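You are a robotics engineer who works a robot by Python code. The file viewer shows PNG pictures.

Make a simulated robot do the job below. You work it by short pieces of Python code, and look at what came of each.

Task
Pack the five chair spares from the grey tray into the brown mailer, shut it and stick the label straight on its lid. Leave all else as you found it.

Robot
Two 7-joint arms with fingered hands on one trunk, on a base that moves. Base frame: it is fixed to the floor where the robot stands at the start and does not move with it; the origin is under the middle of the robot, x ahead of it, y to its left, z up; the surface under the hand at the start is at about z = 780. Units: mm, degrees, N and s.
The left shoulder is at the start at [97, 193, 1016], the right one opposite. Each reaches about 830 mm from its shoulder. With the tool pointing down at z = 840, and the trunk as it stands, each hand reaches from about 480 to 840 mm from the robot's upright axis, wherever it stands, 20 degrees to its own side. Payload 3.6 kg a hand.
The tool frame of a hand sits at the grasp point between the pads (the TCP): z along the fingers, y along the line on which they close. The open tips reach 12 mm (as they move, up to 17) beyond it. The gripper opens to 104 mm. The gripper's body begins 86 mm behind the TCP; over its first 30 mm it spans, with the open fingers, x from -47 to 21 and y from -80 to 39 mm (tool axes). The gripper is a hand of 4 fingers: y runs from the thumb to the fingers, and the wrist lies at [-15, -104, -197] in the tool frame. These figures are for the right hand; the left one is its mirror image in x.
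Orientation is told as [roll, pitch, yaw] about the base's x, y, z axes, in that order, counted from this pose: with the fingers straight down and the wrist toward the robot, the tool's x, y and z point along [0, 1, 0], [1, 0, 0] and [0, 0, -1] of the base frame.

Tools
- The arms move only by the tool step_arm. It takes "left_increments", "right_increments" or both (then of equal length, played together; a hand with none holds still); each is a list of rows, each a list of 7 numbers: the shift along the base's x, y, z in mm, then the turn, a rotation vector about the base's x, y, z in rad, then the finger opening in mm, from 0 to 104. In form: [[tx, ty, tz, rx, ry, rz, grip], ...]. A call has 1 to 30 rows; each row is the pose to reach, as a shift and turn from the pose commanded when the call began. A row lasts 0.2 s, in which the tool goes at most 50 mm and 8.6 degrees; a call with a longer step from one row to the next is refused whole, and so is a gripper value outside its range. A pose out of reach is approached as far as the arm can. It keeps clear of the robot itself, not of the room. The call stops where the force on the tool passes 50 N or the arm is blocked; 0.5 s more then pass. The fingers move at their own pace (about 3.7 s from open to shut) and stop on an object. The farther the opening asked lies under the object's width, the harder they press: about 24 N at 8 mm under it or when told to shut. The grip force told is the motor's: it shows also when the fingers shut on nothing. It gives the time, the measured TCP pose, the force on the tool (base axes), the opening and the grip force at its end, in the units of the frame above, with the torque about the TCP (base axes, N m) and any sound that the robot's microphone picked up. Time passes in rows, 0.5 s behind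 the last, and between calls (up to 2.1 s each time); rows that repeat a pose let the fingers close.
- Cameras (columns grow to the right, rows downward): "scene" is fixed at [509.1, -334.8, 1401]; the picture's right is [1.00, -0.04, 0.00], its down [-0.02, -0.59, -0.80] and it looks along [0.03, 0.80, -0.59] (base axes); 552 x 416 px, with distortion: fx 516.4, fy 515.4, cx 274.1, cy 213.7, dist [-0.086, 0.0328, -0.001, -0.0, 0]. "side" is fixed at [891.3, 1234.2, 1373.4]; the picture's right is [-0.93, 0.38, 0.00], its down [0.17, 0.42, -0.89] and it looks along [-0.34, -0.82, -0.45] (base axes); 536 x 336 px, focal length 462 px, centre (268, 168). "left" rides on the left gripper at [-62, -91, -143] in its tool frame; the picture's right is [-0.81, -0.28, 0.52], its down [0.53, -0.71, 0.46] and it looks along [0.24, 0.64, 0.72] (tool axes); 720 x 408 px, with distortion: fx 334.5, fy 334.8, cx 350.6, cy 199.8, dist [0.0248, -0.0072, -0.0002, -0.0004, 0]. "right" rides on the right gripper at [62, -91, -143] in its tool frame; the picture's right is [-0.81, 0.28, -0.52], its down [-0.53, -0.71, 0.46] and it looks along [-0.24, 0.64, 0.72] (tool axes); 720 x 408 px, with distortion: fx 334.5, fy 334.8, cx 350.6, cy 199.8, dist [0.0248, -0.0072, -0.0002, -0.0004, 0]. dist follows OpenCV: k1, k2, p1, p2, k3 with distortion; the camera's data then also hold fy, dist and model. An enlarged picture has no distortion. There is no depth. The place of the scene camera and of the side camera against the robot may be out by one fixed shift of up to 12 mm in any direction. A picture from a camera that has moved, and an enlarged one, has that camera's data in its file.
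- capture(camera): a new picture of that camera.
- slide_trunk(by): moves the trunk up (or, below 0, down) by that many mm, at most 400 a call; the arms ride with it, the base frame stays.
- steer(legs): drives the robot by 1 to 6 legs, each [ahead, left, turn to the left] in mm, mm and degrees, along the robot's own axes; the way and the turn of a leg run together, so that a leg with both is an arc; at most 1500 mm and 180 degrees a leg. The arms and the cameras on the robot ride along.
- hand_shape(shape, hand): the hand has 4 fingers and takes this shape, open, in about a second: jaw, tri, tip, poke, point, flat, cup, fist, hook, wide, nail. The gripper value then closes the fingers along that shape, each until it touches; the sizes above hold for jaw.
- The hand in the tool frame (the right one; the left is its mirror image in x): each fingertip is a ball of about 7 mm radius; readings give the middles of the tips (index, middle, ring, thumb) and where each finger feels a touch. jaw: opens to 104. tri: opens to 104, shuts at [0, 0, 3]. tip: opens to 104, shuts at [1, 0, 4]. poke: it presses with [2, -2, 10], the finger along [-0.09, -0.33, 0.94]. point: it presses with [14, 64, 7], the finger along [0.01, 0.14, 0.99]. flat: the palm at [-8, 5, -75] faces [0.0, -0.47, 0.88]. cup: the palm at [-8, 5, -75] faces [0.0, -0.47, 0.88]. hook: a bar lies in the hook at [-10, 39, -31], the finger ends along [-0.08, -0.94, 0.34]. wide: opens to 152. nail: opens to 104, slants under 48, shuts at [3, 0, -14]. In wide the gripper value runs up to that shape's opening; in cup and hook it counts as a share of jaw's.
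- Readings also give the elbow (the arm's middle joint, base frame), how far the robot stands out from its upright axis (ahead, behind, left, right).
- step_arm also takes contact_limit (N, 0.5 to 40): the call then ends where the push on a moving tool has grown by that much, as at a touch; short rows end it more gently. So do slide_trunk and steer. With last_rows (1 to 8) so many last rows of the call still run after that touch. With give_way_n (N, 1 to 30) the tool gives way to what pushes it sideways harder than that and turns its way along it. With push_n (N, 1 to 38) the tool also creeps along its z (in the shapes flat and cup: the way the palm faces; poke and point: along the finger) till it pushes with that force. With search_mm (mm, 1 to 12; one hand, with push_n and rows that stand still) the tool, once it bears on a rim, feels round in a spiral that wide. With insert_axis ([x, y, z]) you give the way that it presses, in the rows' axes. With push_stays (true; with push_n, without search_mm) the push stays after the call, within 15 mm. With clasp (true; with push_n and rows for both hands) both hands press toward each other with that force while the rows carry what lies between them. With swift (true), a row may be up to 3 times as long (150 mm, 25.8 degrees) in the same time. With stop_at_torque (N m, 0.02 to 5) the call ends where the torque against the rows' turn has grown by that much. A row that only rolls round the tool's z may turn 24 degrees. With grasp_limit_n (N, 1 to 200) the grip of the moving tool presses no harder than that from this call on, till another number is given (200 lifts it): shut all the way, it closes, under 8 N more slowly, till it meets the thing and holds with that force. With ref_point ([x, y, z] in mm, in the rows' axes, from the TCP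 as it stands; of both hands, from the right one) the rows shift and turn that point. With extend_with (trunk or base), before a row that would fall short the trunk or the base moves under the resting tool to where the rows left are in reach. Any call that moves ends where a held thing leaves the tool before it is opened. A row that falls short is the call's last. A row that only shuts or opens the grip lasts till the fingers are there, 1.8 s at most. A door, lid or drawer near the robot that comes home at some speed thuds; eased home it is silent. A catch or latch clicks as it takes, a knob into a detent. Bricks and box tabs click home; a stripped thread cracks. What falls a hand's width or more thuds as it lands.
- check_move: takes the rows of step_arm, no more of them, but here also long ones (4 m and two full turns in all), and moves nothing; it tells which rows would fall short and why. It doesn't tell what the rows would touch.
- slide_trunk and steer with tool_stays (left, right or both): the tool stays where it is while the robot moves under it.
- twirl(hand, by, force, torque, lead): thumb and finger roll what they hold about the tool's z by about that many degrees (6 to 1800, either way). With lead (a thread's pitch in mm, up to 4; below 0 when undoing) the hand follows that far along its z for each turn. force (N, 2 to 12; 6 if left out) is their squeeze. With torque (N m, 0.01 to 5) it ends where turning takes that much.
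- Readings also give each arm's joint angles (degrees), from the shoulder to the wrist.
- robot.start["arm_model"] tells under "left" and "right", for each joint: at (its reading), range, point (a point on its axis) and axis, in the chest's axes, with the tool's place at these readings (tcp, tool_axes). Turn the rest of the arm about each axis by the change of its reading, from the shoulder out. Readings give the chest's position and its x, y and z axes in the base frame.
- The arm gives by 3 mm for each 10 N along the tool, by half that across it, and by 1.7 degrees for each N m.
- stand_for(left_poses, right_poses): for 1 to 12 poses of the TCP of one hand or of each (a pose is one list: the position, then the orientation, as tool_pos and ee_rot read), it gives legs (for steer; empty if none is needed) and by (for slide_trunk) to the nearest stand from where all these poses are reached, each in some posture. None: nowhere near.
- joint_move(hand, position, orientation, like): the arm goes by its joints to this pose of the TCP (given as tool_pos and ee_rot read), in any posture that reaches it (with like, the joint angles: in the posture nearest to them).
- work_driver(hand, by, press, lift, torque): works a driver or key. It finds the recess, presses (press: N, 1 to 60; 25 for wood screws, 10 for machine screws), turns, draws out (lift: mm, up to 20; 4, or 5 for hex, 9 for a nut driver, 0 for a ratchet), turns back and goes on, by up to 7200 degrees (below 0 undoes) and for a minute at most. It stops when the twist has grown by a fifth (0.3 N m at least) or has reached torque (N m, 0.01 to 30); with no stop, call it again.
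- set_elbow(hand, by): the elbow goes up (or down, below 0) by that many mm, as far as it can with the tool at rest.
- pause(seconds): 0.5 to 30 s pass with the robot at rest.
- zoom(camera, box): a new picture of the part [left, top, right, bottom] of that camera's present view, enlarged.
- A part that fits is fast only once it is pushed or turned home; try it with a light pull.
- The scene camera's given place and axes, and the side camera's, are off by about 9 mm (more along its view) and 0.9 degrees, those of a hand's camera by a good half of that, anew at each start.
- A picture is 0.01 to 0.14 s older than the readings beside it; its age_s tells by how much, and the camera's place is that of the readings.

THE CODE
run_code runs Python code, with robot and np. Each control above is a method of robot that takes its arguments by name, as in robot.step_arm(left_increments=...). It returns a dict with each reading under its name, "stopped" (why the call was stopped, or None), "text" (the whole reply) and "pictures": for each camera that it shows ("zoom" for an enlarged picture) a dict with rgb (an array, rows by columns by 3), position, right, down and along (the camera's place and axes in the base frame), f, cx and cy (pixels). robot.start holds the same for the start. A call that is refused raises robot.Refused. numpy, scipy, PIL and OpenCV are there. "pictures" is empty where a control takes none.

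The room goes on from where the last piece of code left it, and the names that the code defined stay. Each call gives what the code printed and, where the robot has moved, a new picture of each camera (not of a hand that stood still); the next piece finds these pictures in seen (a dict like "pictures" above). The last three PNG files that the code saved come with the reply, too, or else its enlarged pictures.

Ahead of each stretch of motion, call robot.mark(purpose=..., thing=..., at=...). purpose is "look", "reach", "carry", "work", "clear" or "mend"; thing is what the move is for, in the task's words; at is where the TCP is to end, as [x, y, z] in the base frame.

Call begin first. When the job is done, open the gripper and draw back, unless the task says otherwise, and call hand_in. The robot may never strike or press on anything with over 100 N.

Request:
begin()

```text
The code runs in /workdir/runs/start0.
t: 0.0
left_tool_pos: [348.0, 399.3, 916.0]
left_ee_rot: [0.0, 0.0, 0.0]
left_ft_force: [0.4, 0.3, 0.3]
left_moment: [-0.03, 0.03, -0.01]
left_gripper_width: 103.6
left_grasp_force: 0.1
left_shape: jaw
left_fingertips: [[-6.0, 57.9, 3.7], [11.5, 59.6, 4.4], [28.2, 60.0, -0.6], [0.0, -58.7, 2.2]]
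left_joint angles: [8.7, 63.0, 71.2, 135.5, 84.6, -100.1, 19.8]
left_elbow: [48.3, 482.3, 908.8]
right_tool_pos: [419.2, 0.1, 968.3]
right_ee_rot: [0.0, 0.0, 0.1]
right_ft_force: [-0.1, 0.6, 0.3]
right_moment: [0.02, 0.02, 0.0]
right_gripper_width: 103.8
right_grasp_force: 0.0
right_shape: jaw
right_fingertips: [[6.0, 57.6, 3.4], [-11.7, 58.9, 4.0], [-27.7, 59.1, 0.1], [-0.4, -59.6, 2.3]]
right_joint angles: [136.7, 21.0, -66.2, 127.4, 76.2, -115.2, 97.9]
right_elbow: [390.9, -279.4, 1076.2]
trunk travel left (down, up): [-243.0, 293.0]
robot x, y, heading: [-2.5, 0.1, -0.1]
stands out: [496.0, 293.0, 548.0, 349.0]
chest position: [81.6, 0.8, 1028.0]
chest axes: [[0.7976, 0.0, -0.6032], [0.0, 1.0, 0.0], [0.6032, 0.0, 0.7976]]
at 0 s; pictures: scene, right, left, side
```

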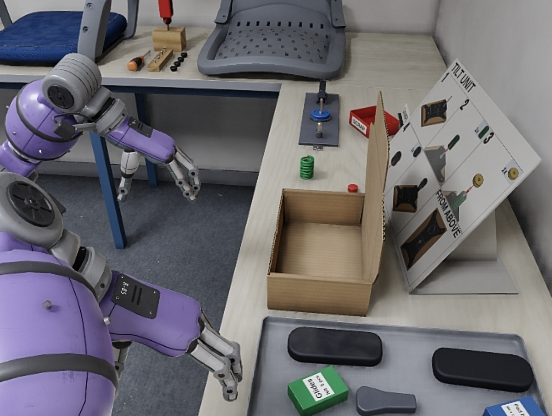

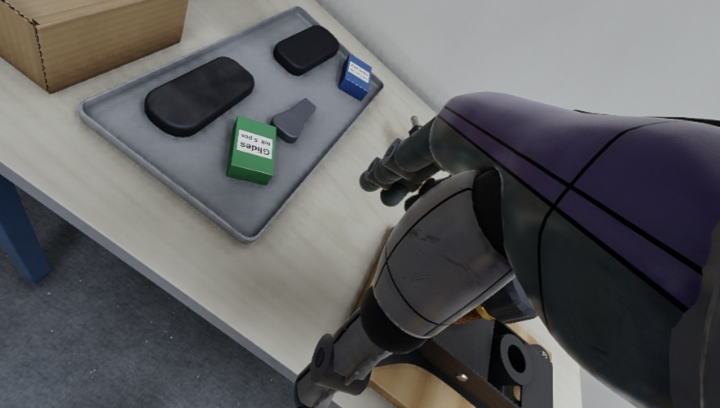

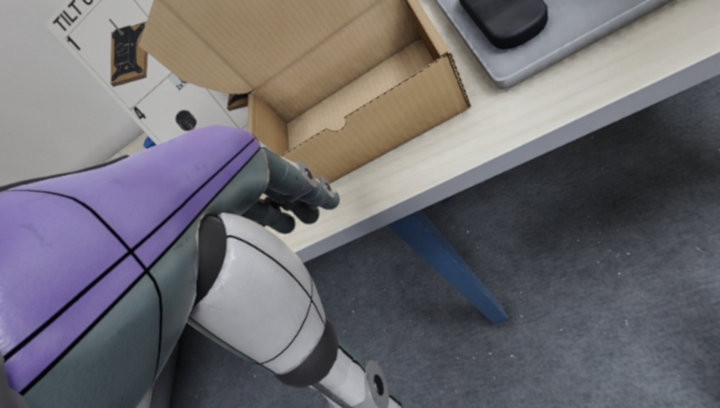

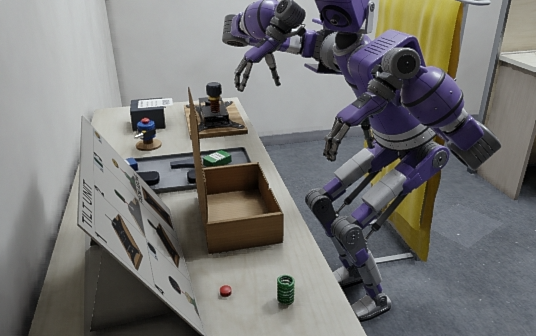

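```python
from PIL import Image
import cv2
print(robot.start.keys())
for k,v in robot.start['pictures'].items():
    print(k,{a:(b if a!='rgb' else b.shape) for a,b in v.items()})
def save(p,name): Image.fromarray(p['rgb'] if isinstance(p,dict) else p).save(name)
Z={}
def zoom(cam,box,name):
    r=robot.zoom(camera=cam,box=box); p=r['pictures']['zoom']; Z[name]=p; save(p,name+'.png'); return p
p=zoom('scene',[240,80,420,330],'s_box')
print({a:(b if a!='rgb' else b.shape) for a,b in p.items()})
p=zoom('scene',[240,300,552,416],'s_tray')
p=zoom('side',[100,70,300,270],'d_box')
```

```text
dict_keys(['stopped', 'text', 't', 'left_tool_pos', 'left_ee_rot', 'left_ft_force', 'left_moment', 'left_gripper_width', 'left_grasp_force', 'left_shape', 'left_fingertips', 'left_joint angles', 'left_elbow', 'right_tool_pos', 'right_ee_rot', 'right_ft_force', 'right_moment', 'right_gripper_width', 'right_grasp_force', 'right_shape', 'right_fingertips', 'right_joint angles', 'right_elbow', 'trunk travel left (down, up)', 'robot x, y, heading', 'stands out', 'chest position', 'chest axes', 'pictures', 'arm_model'])
scene {'position': array([ 509.1, -334.8, 1401. ]), 'right': array([ 0.9991, -0.0413,  0.    ]), 'down': array([-0.0245, -0.5942, -0.804 ]), 'along': array([ 0.0332,  0.8033, -0.5947]), 'f': 516.4, 'cx': 274.1, 'cy': 213.7, 'fy': 515.4, 'dist': array([-0.086 ,  0.0328, -0.001 , -0.    ,  0.    ]), 'model': 'radial', 'age_s': 0.04, 'rgb': (416, 552, 3)}
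right {'position': array([ 328.9,   63.2, 1111.2]), 'right': array([ 0.2754, -0.8101,  0.5176]), 'down': array([-0.7126, -0.5334, -0.4556]), 'along': array([ 0.6452, -0.2434, -0.7242]), 'f': 334.5, 'cx': 350.6, 'cy': 199.8, 'fy': 334.8, 'dist': array([ 0.0248, -0.0072, -0.0002, -0.0004,  0.    ]), 'model': 'radial', 'age_s': 0.025, 'rgb': (408, 720, 3)}
left {'position': array([ 255.9,  337.2, 1059.5]), 'right': array([-0.2748, -0.8103, -0.5176]), 'down': array([-0.7131,  0.5329, -0.4555]), 'along': array([ 0.645 ,  0.2439, -0.7243]), 'f': 334.5, 'cx': 350.6, 'cy': 199.8, 'fy': 334.8, 'dist': array([ 0.0248, -0.0072, -0.0002, -0.0004,  0.    ]), 'model': 'radial', 'age_s': 0.033, 'rgb': (408, 720, 3)}
side {'position': array([ 891.3, 1234.2, 1373.4]), 'right': array([-0.9259,  0.3777,  0.    ]), 'down': array([ 0.1715,  0.4204, -0.891 ]), 'along': array([-0.3365, -0.825 , -0.454 ]), 'f': 461.6, 'cx': 268.0, 'cy': 168.0, 'age_s': 0.028, 'rgb': (336, 536, 3)}
{'position': array([ 509.1, -334.8, 1401. ]), 'right': array([ 0.9991, -0.0413,  0.    ]), 'down': array([-0.0245, -0.5942, -0.804 ]), 'along': array([ 0.0332,  0.8033, -0.5947]), 'f': 850.1, 'cx': 182.6, 'cy': 222.9, 'age_s': 0.04, 'rgb': (417, 552, 3)}
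at 0 s; pictures: s_box.png, s_tray.png, d_box.png
```

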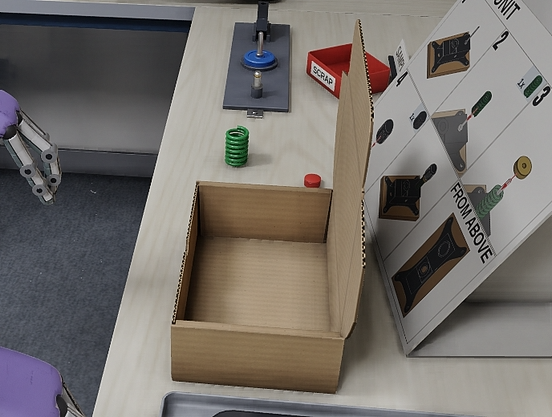

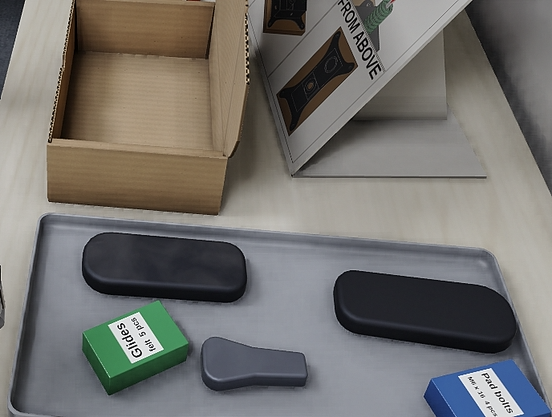

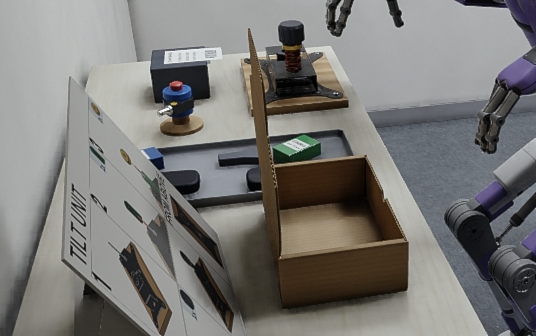

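```python
p=zoom('side',[115,85,195,135],'d_label')
p=zoom('side',[170,75,300,255],'d_box2')
p=zoom('left',[120,0,490,210],'l_box')
```

```text
at 0 s; pictures: d_label.png, d_box2.png, l_box.png
```

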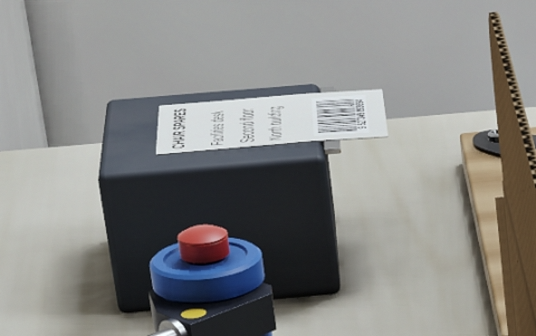

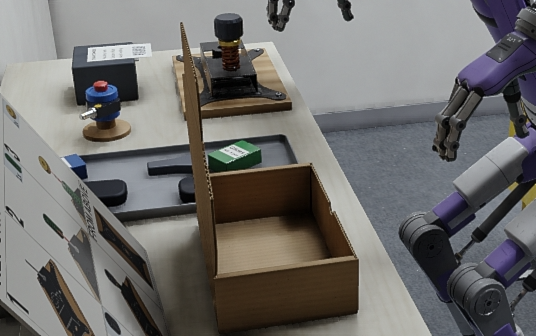

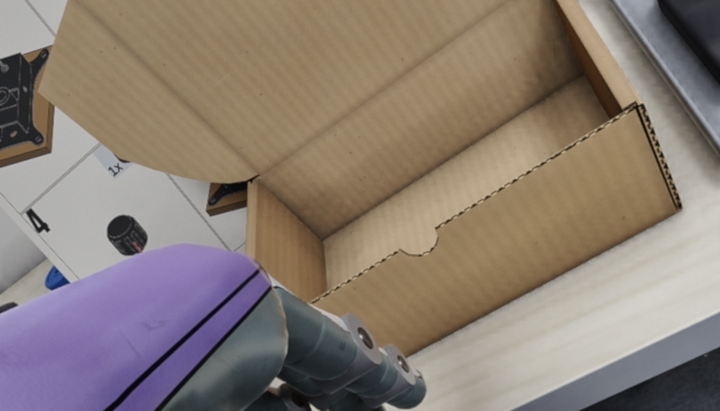

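```python
p=zoom('scene',[335,85,435,185],'s_lid')
p=zoom('scene',[255,180,405,320],'s_box2')
p=zoom('right',[60,0,420,250],'r_tray')
```

```text
at 0 s; pictures: s_lid.png, s_box2.png, r_tray.png
```

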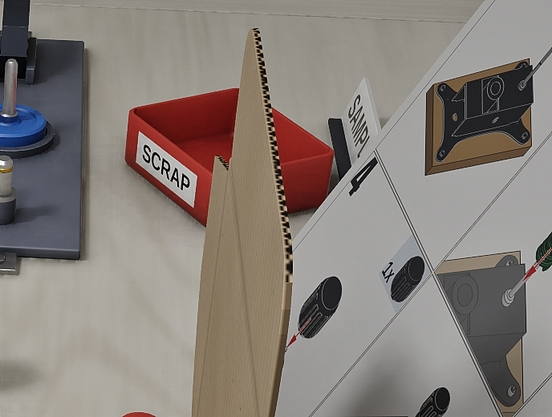

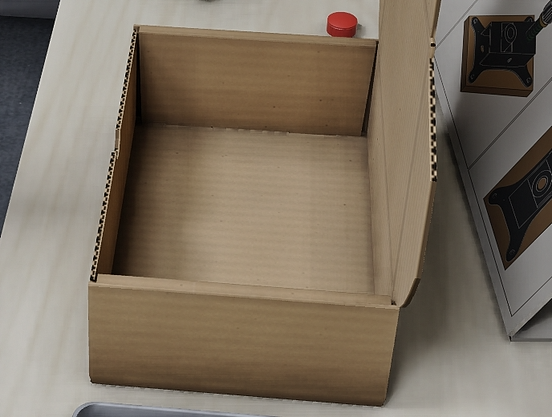

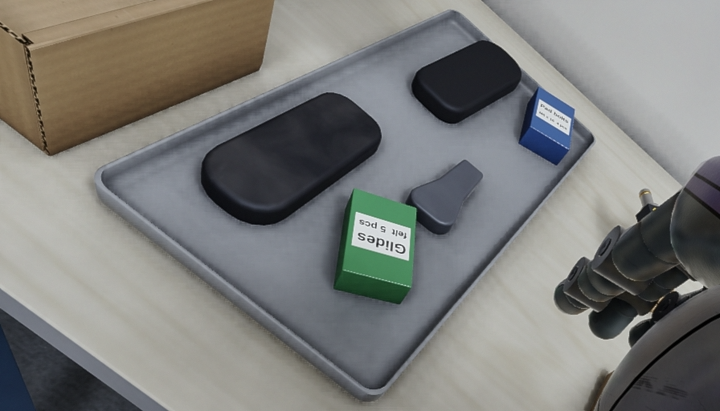

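```python
def up(p,name,s=2):
    im=Image.fromarray(p['rgb']); im=im.resize((im.width*s,im.height*s),Image.LANCZOS); im.save(name+'.png')
p=zoom('side',[175,80,235,180],'d_lid'); up(p,'d_lid')
p=zoom('side',[180,150,295,255],'d_box3'); up(p,'d_box3')
p=zoom('scene',[335,160,415,300],'s_lid2'); up(p,'s_lid2')
```

```text
at 0 s; pictures: d_lid.png, d_box3.png, s_lid2.png
```

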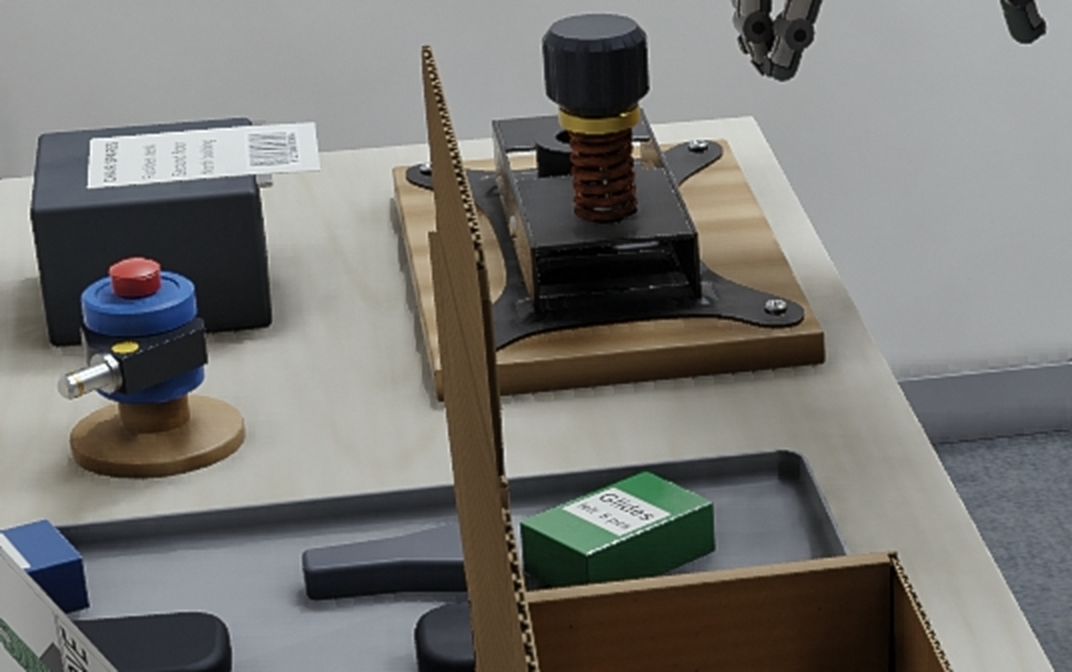

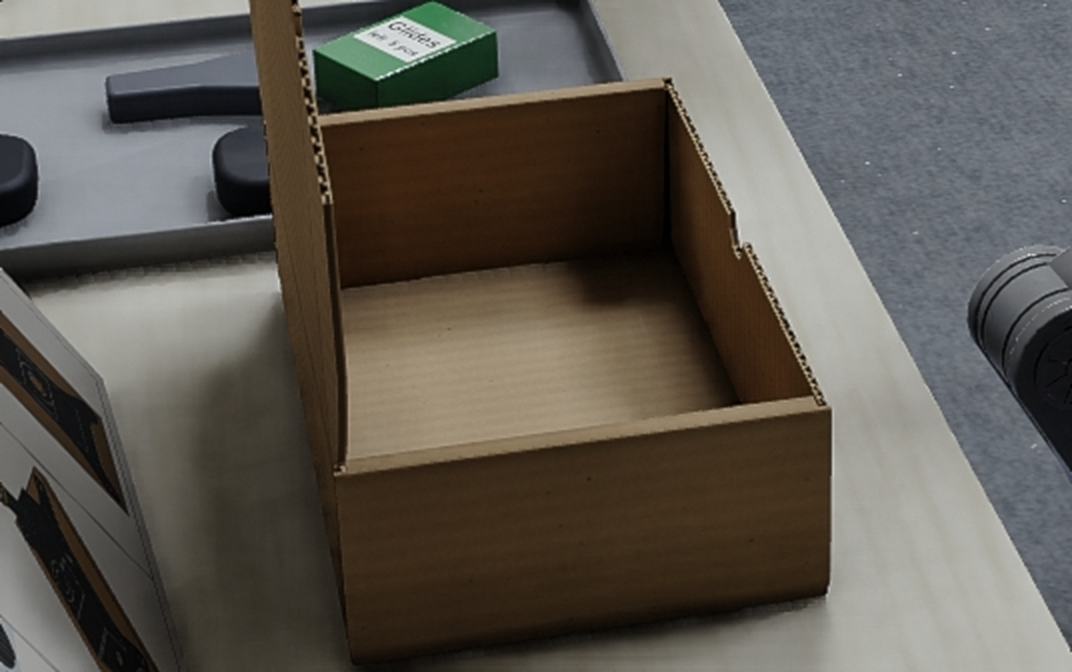

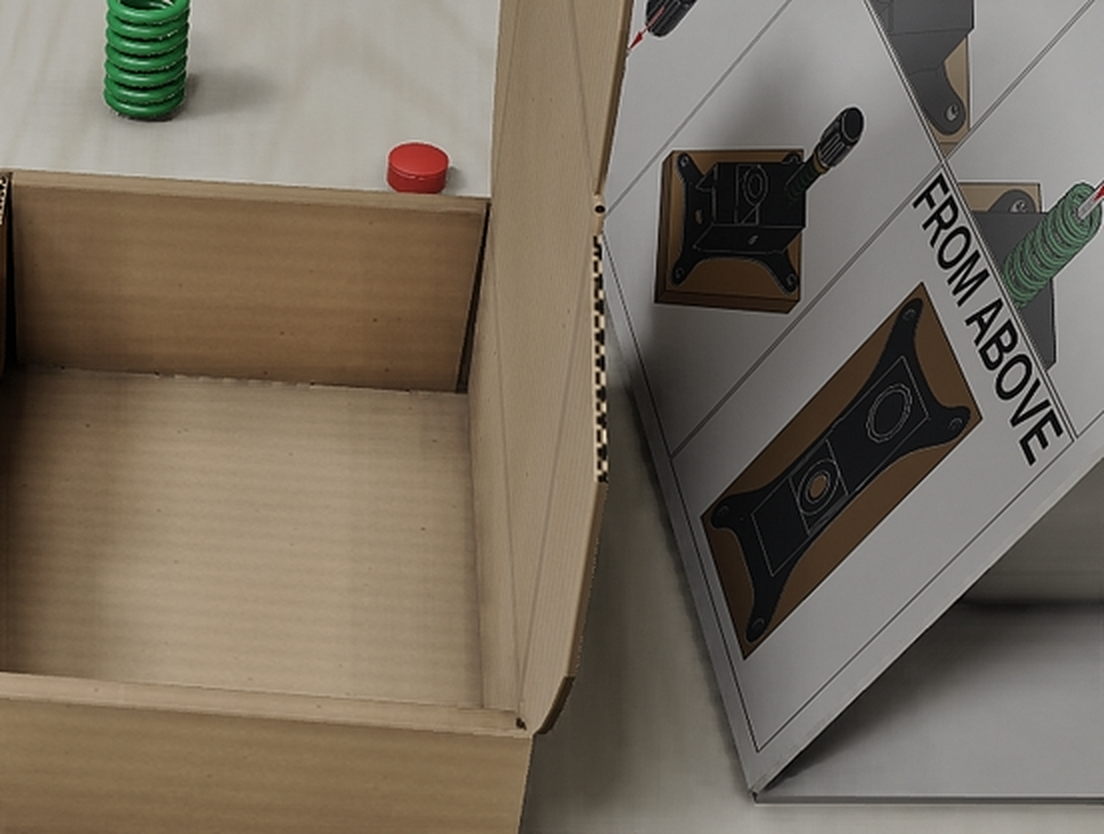

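```python
from scipy.spatial.transform import Rotation as Rot
from scipy.optimize import least_squares
np.set_printoptions(precision=1,suppress=True,linewidth=150)
def ray(p,u,v):
    if 'dist' in p and p.get('dist') is not None:
        K=np.array([[p['f'],0,p['cx']],[0,p.get('fy',p['f']),p['cy']],[0,0,1]])
        x,y=cv2.undistortPoints(np.array([[[u,v]]],float),K,np.array(p['dist'],float))[0,0]
    else:
        x=(u-p['cx'])/p['f']; y=(v-p['cy'])/p['f']
    d=np.array(p['along'])+x*np.array(p['right'])+y*np.array(p['down'])
    return np.array(p['position'],float),d/np.linalg.norm(d)
def proj(p,P):
    P=np.atleast_2d(np.array(P,float))-p['position']
    x=P@p['right']/(P@p['along']); y=P@p['down']/(P@p['along'])
    if 'dist' in p and p.get('dist') is not None:
        k1,k2,p1,p2,k3=p['dist']; r2=x*x+y*y; s=1+k1*r2+k2*r2*r2
        x,y=x*s+2*p1*x*y+p2*(r2+2*x*x), y*s+p1*(r2+2*y*y)+2*p2*x*y
    return np.c_[p['f']*x+p['cx'],p.get('fy',p['f'])*y+p['cy']]
def onz(p,u,v,z):
    o,d=ray(p,u,v); return o+d*(z-o[2])/d[2]
def onplane(p,u,v,P0,n):
    o,d=ray(p,u,v); return o+d*((np.array(P0)-o)@n)/(d@n)
def tri(obs):
    A=np.zeros((3,3));b=np.zeros(3);R=[]
    for p,u,v in obs:
        o,d=ray(p,u,v); M=np.eye(3)-np.outer(d,d); A+=M; b+=M@o; R.append((o,M))
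    X=np.linalg.solve(A,b)
    return X,np.array([np.linalg.norm(M@(X-o)) for o,M in R])
obs={'A':[('s_box2',89,284),('d_box3',334,39.5),('l_box',640,104),('r_tray',25,43)],
'A0':[('s_box2',91,382),('l_box',681,208),('r_tray',48,154)],
'B0':[('s_box2',384,406),('r_tray',260,69)],
'C':[('s_box2',378,40),('d_box3',167.5,236),('l_box',250,180)],
'D':[('s_box2',134,26),('d_box3',415.5,203)],
}
for k,o in obs.items(): print(k,*tri([(Z[n],u,v) for n,u,v in o]))
for n,u,v in [('s_box2',91,382),('l_box',681,208),('r_tray',48,154),('s_box2',384,406),('r_tray',260,69),('d_box3',414,297),('d_box3',176.5,332)]:
    print(n,onz(Z[n],u,v,780))
p=zoom('scene',[275,315,425,416],'s_t1'); up(p,'s_t1')
p=zoom('scene',[410,315,552,416],'s_t2'); up(p,'s_t2')
p=zoom('right',[135,15,395,195],'r_t1'); up(p,'r_t1')
```

```text
A [523.1 262.2 853.6] [12.2  5.8  6.   7.3]
A0 [527.8 265.2 770.8] [9.9 2.5 7.5]
B0 [685.4 234.9 775.4] [8. 8.]
C [715.4 480.2 853.3] [10.2  5.6  9.9]
D [556.2 490.8 850.7] [3.2 3.2]
s_box2 [523.  244.5 780. ]
l_box [522.  268.5 780. ]
r_tray [527.9 267.6 780. ]
s_box2 [680.3 220.6 780. ]
r_tray [688.7 240.7 780. ]
d_box3 [555.1 496.  780. ]
d_box3 [713.1 472.5 780. ]
at 0 s; pictures: s_t1.png, s_t2.png, r_t1.png
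```

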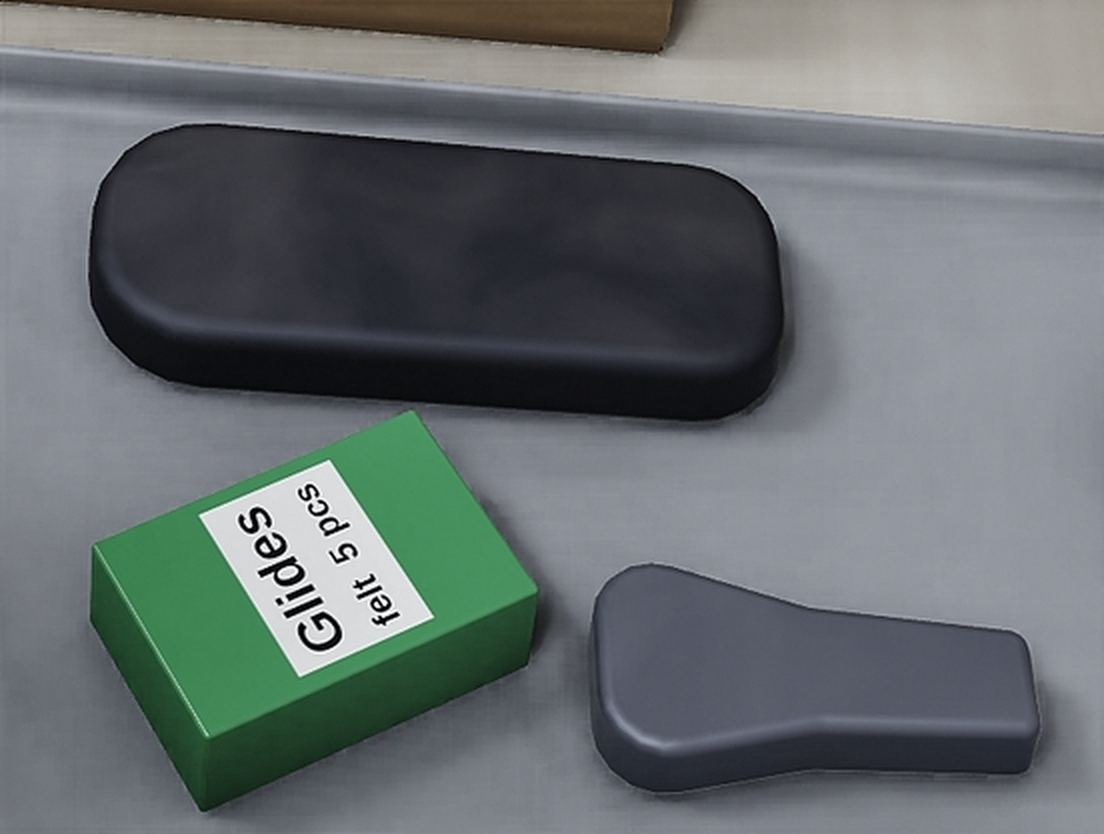

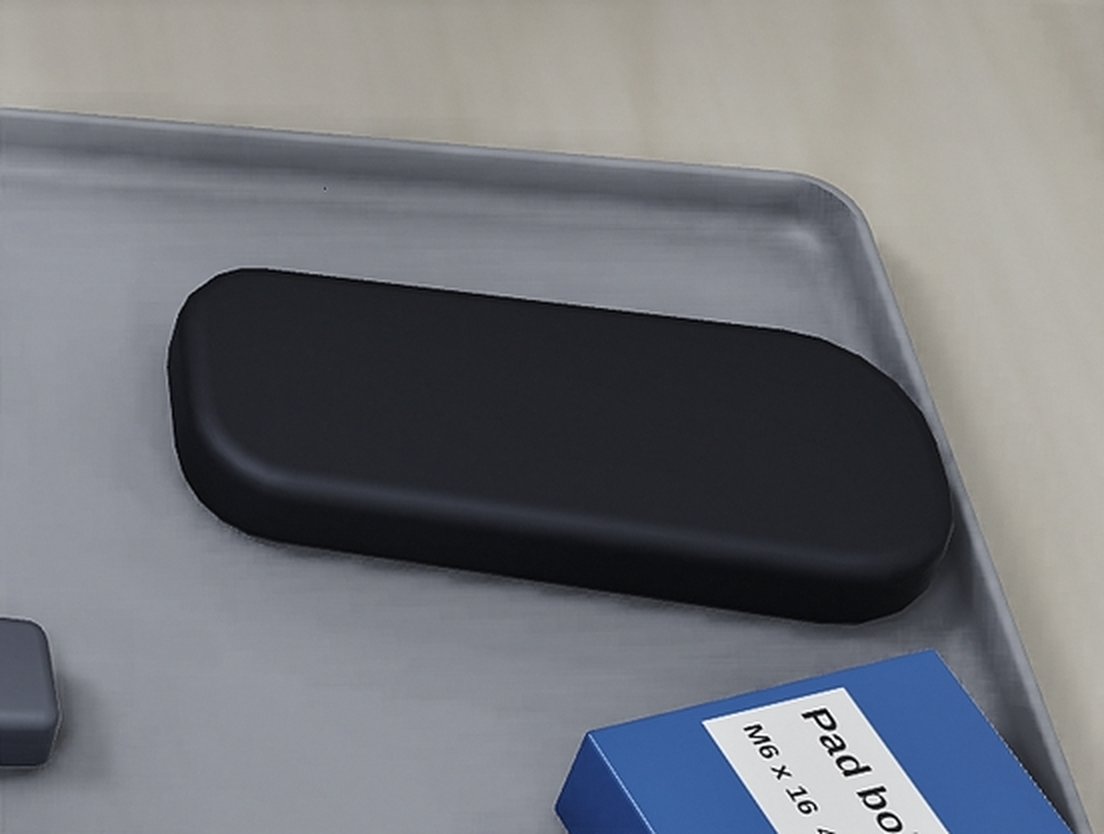

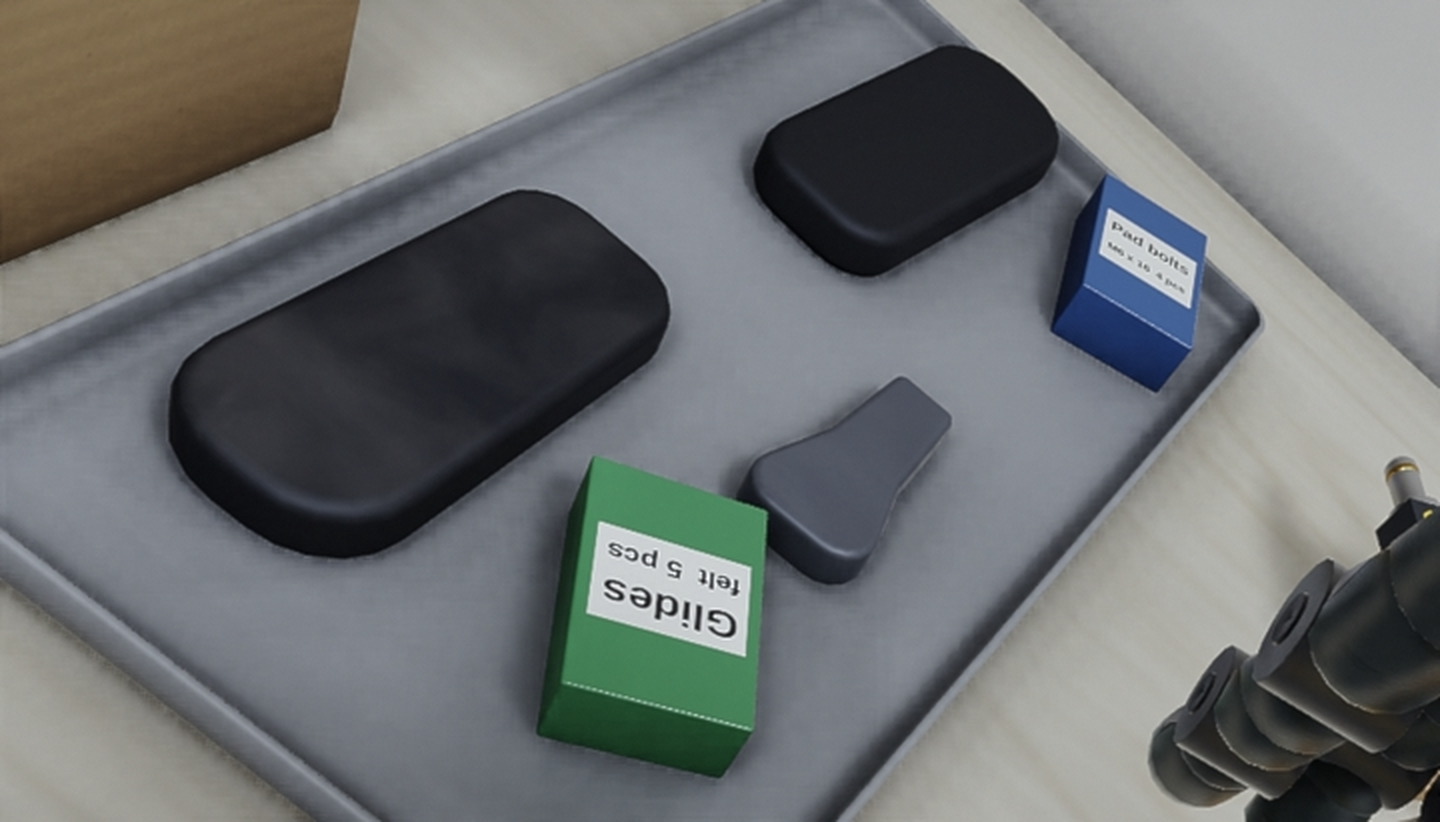

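```python
R0=np.array([[0,1,0],[1,0,0],[0,0,-1]],float).T
def Rm(rpy): return Rot.from_euler('xyz',rpy,degrees=True).as_matrix()@R0
def rpy(R): return Rot.from_matrix(R@R0.T).as_euler('xyz',degrees=True)
S=robot.start
def tips(S,h): return np.array(S[h+'_tool_pos'])+np.array(S[h+'_fingertips'])@Rm(S[h+'_ee_rot']).T
def draw(p,name,pts,s=2,rad=None,lines=None):
    im=cv2.resize(p['rgb'],None,fx=s,fy=s,interpolation=cv2.INTER_LANCZOS4).copy()
    for P in pts:
        u,v=(proj(p,P)[0]+0.5)*s-0.5
        cv2.circle(im,(int(round(u)),int(round(v))),2,(255,0,0),-1)
        if rad: cv2.circle(im,(int(round(u)),int(round(v))),int(rad*s*p['f']/((P-p['position'])@p['along'])),(255,0,0),1)
    for L in (lines or []):
        q=((proj(p,L)+0.5)*s-0.5).round().astype(np.int32); cv2.polylines(im,[q],False,(0,255,0),1)
    Image.fromarray(im).save(name+'.png')
print(tips(S,'left'),tips(S,'right'))
p=zoom('scene',[105,140,215,220],'s_lh'); draw(p,'s_lh',tips(S,'left'),rad=7)
p=zoom('scene',[185,340,275,416],'s_rh'); draw(p,'s_rh',tips(S,'right'),rad=7)
p=zoom('side',[225,60,385,170],'d_h'); draw(p,'d_h',np.r_[tips(S,'left'),tips(S,'right')],rad=7,s=3)
```

```text
[[405.9 393.3 912.3]
 [407.6 410.8 911.6]
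 [408.  427.5 916.6]
 [289.3 399.3 913.8]] [[476.8   6.2 964.9]
 [478.1 -11.5 964.3]
 [478.3 -27.5 968.2]
 [359.6  -0.4 966. ]]
at 0 s; pictures: s_lh.png, s_rh.png, d_h.png
```

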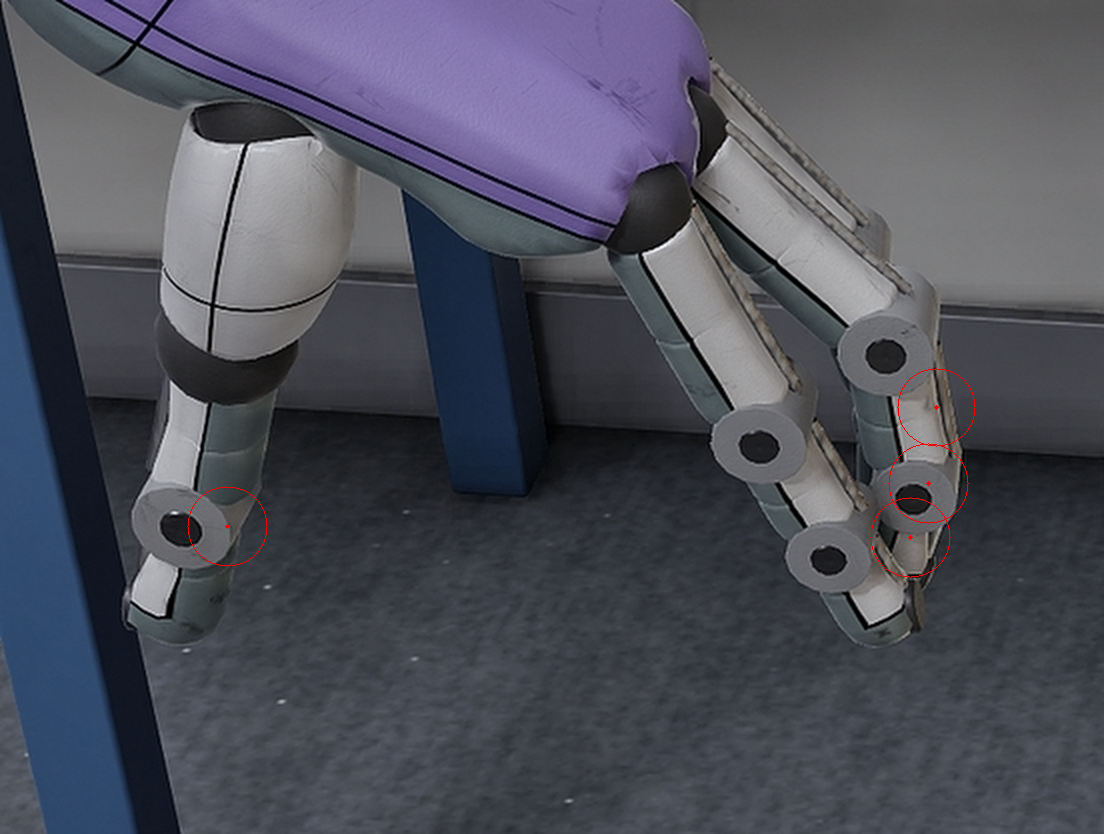

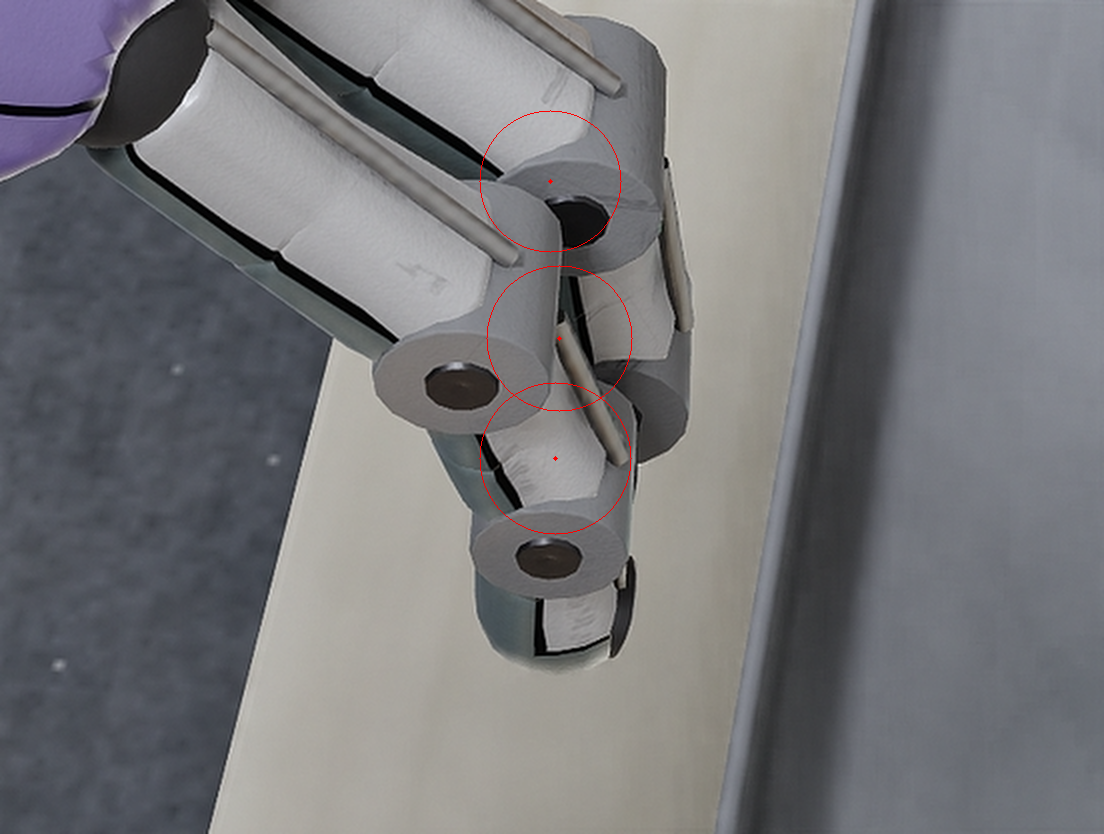

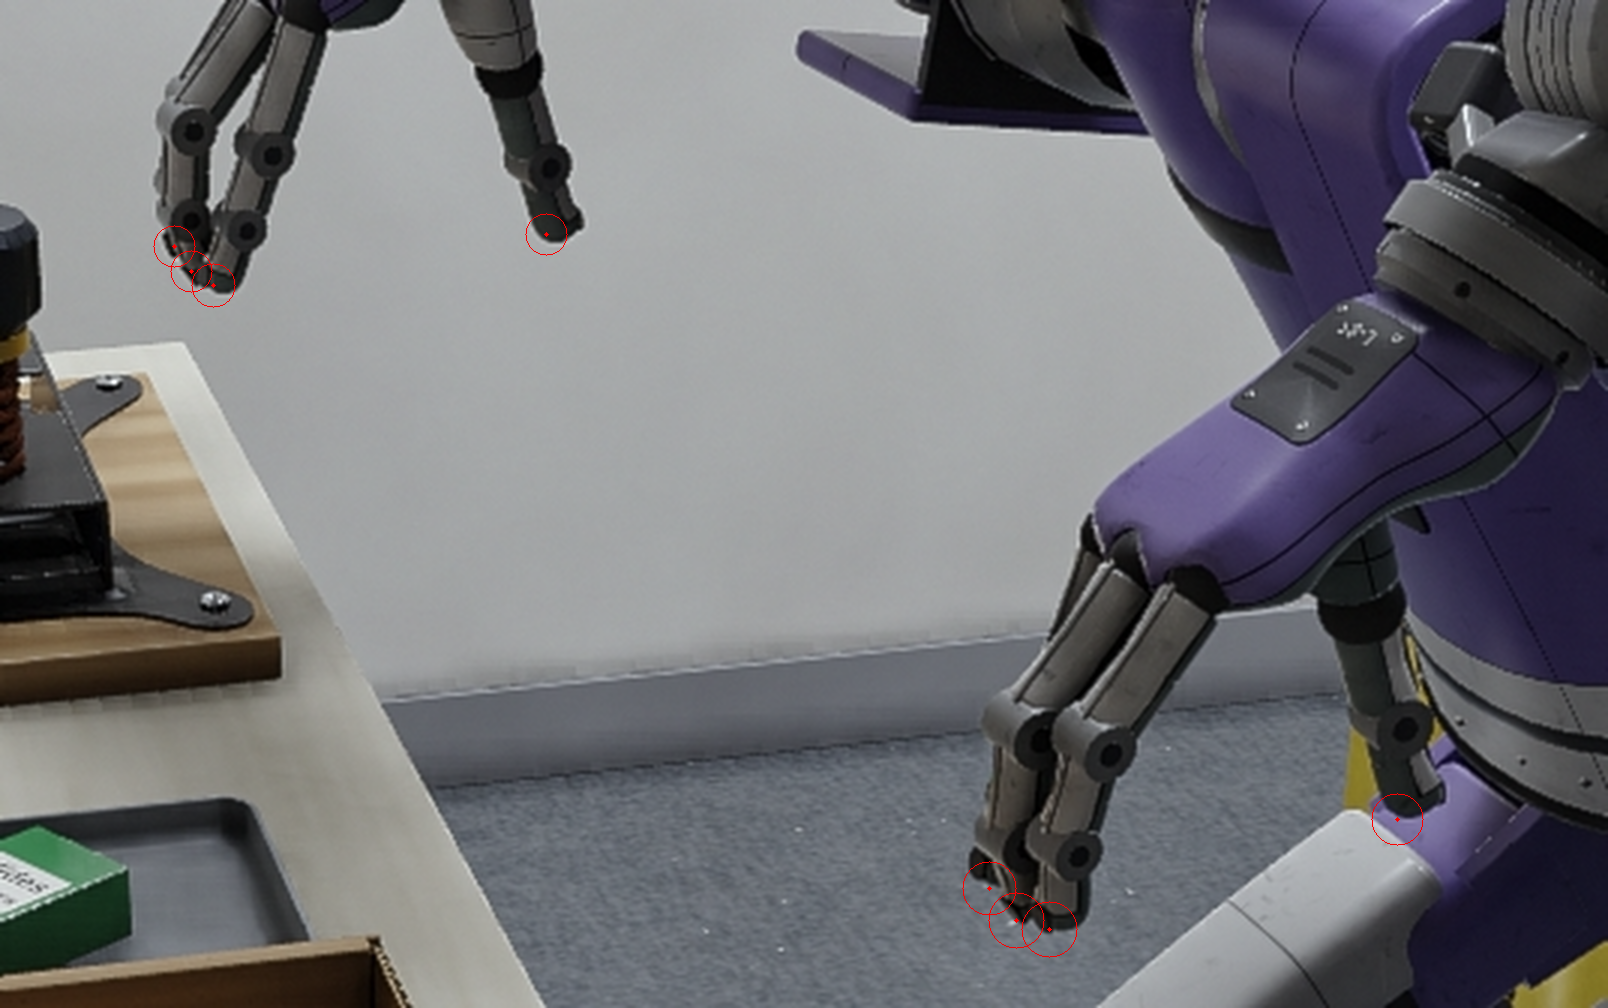

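```python
p=zoom('side',[120,135,260,200],'d_t'); up(p,'d_t',3)
p=zoom('left',[200,0,480,160],'l_b2'); up(p,'l_b2',2)
p=zoom('right',[0,0,220,125],'r_b2'); up(p,'r_b2',2)
```

```text
at 0 s; pictures: d_t.png, l_b2.png, r_b2.png
```

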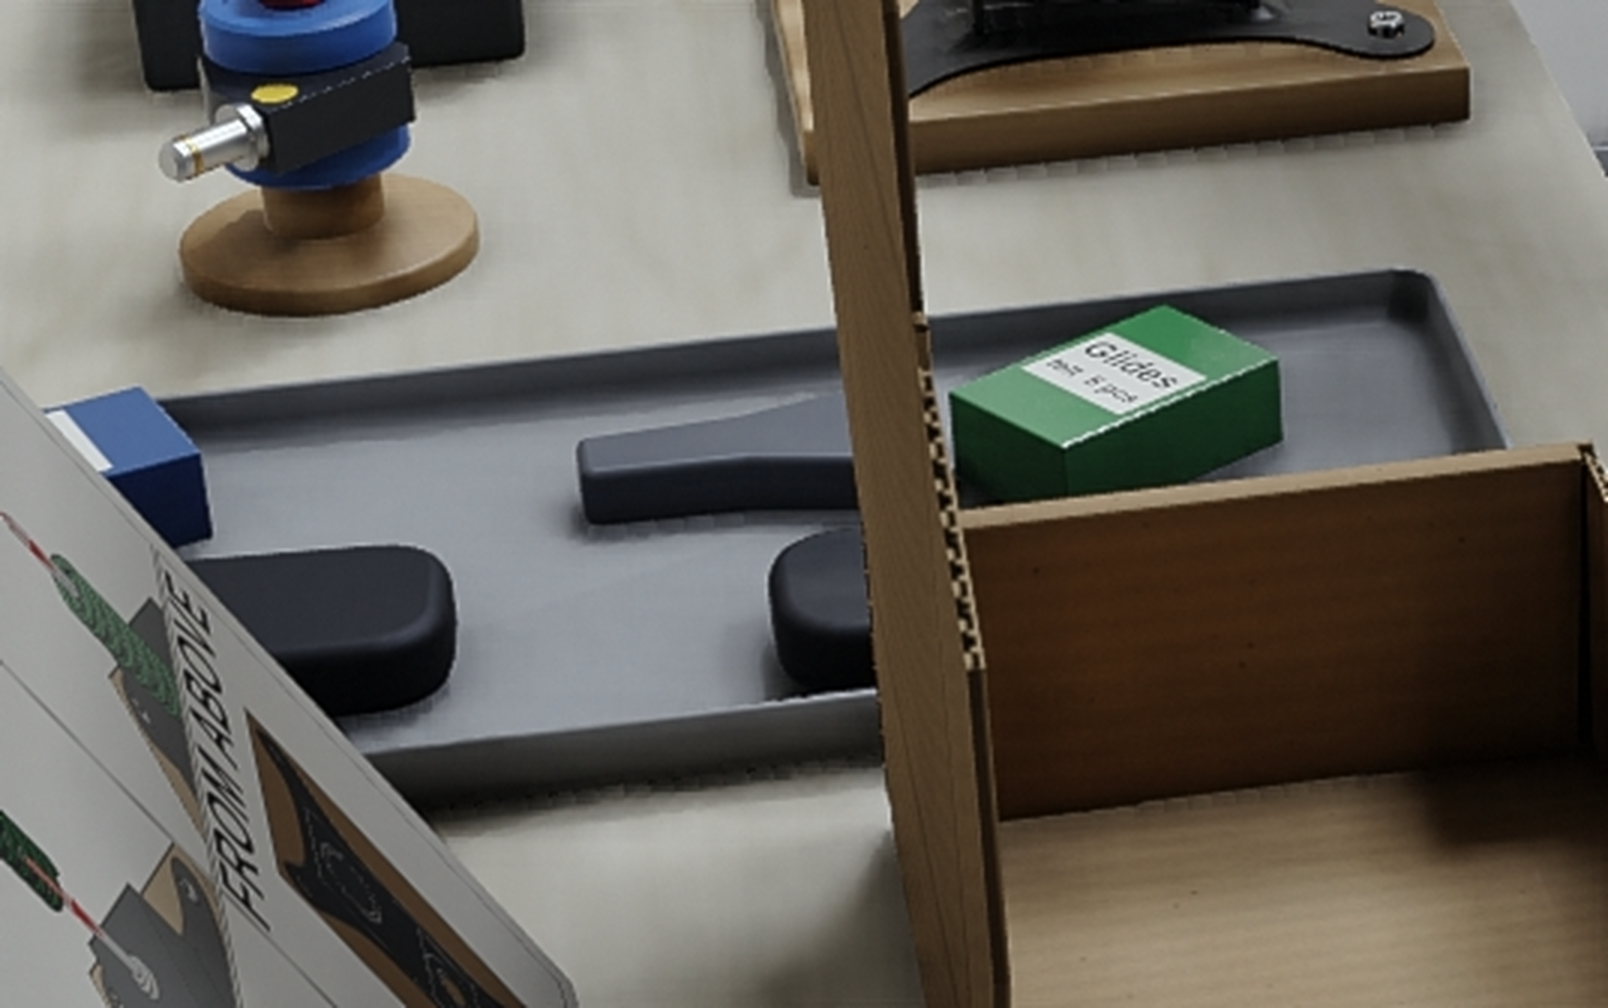

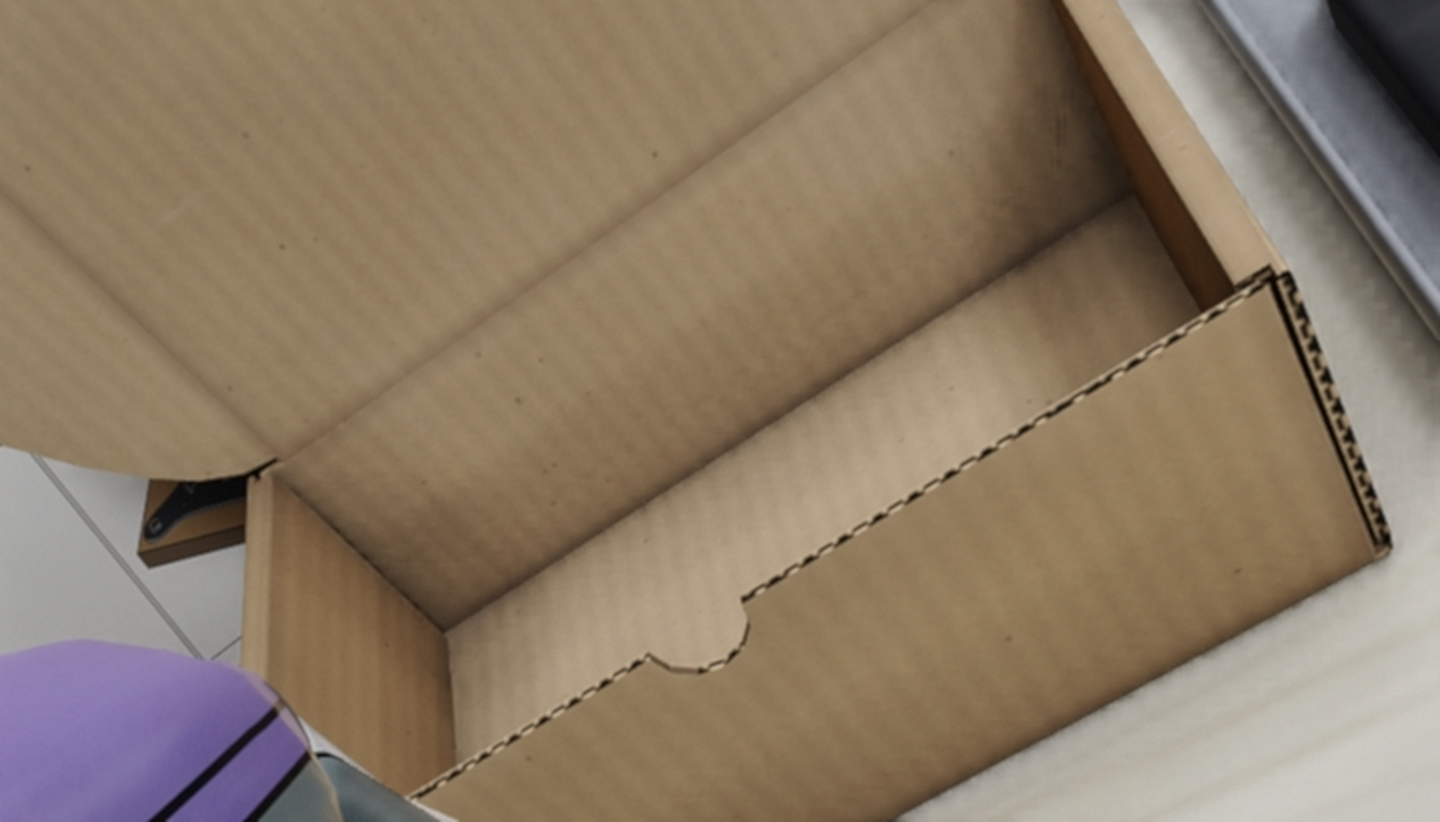

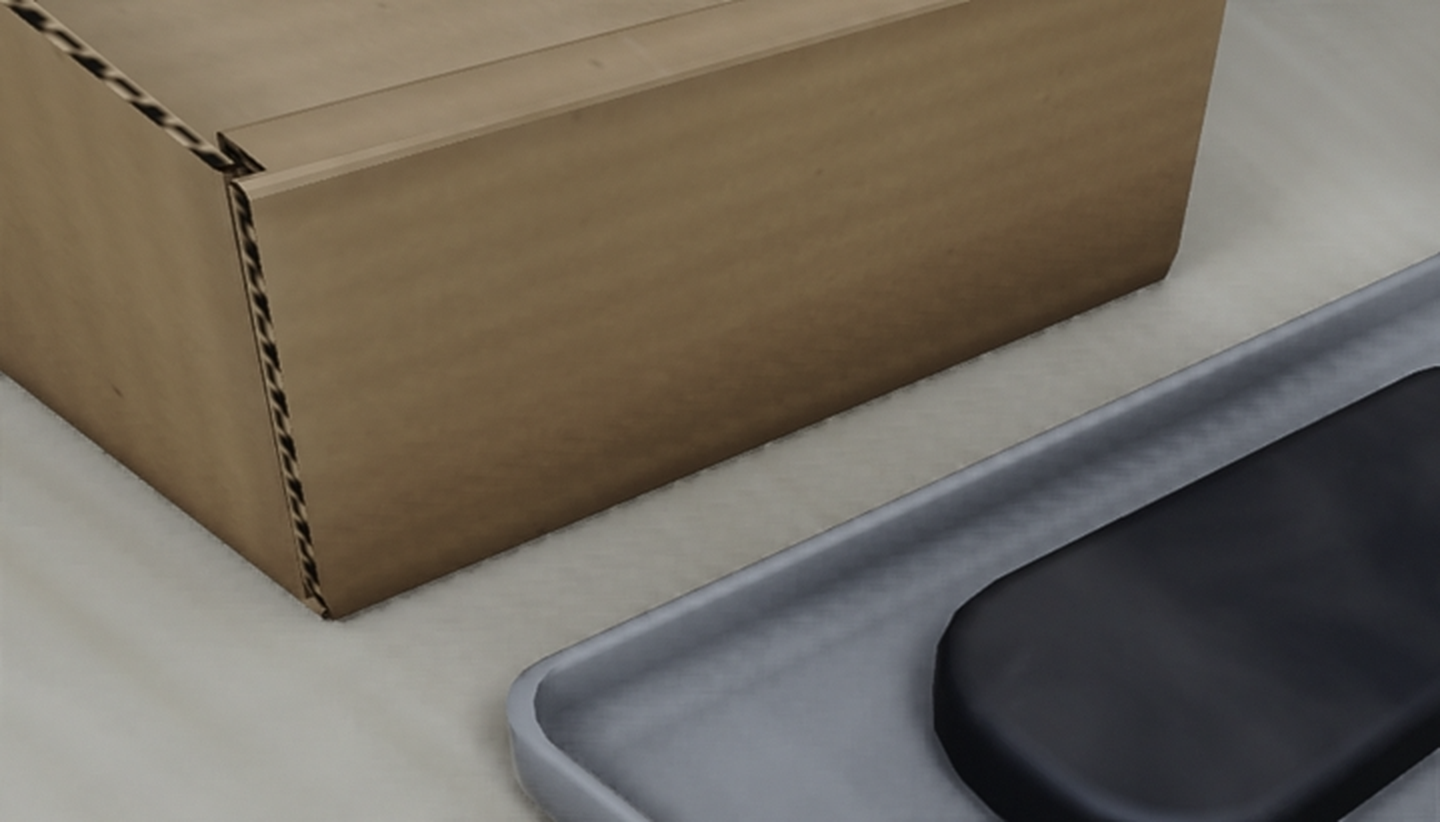

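```python
up(Z['s_box2'],'s_box2',2)
p=zoom('scene',[285,75,425,200],'s_far'); up(p,'s_far',2)
p=zoom('side',[200,260,320,320],'d_far'); up(p,'d_far',2)
```

```text
at 0 s; pictures: s_box2.png, s_far.png, d_far.png
```

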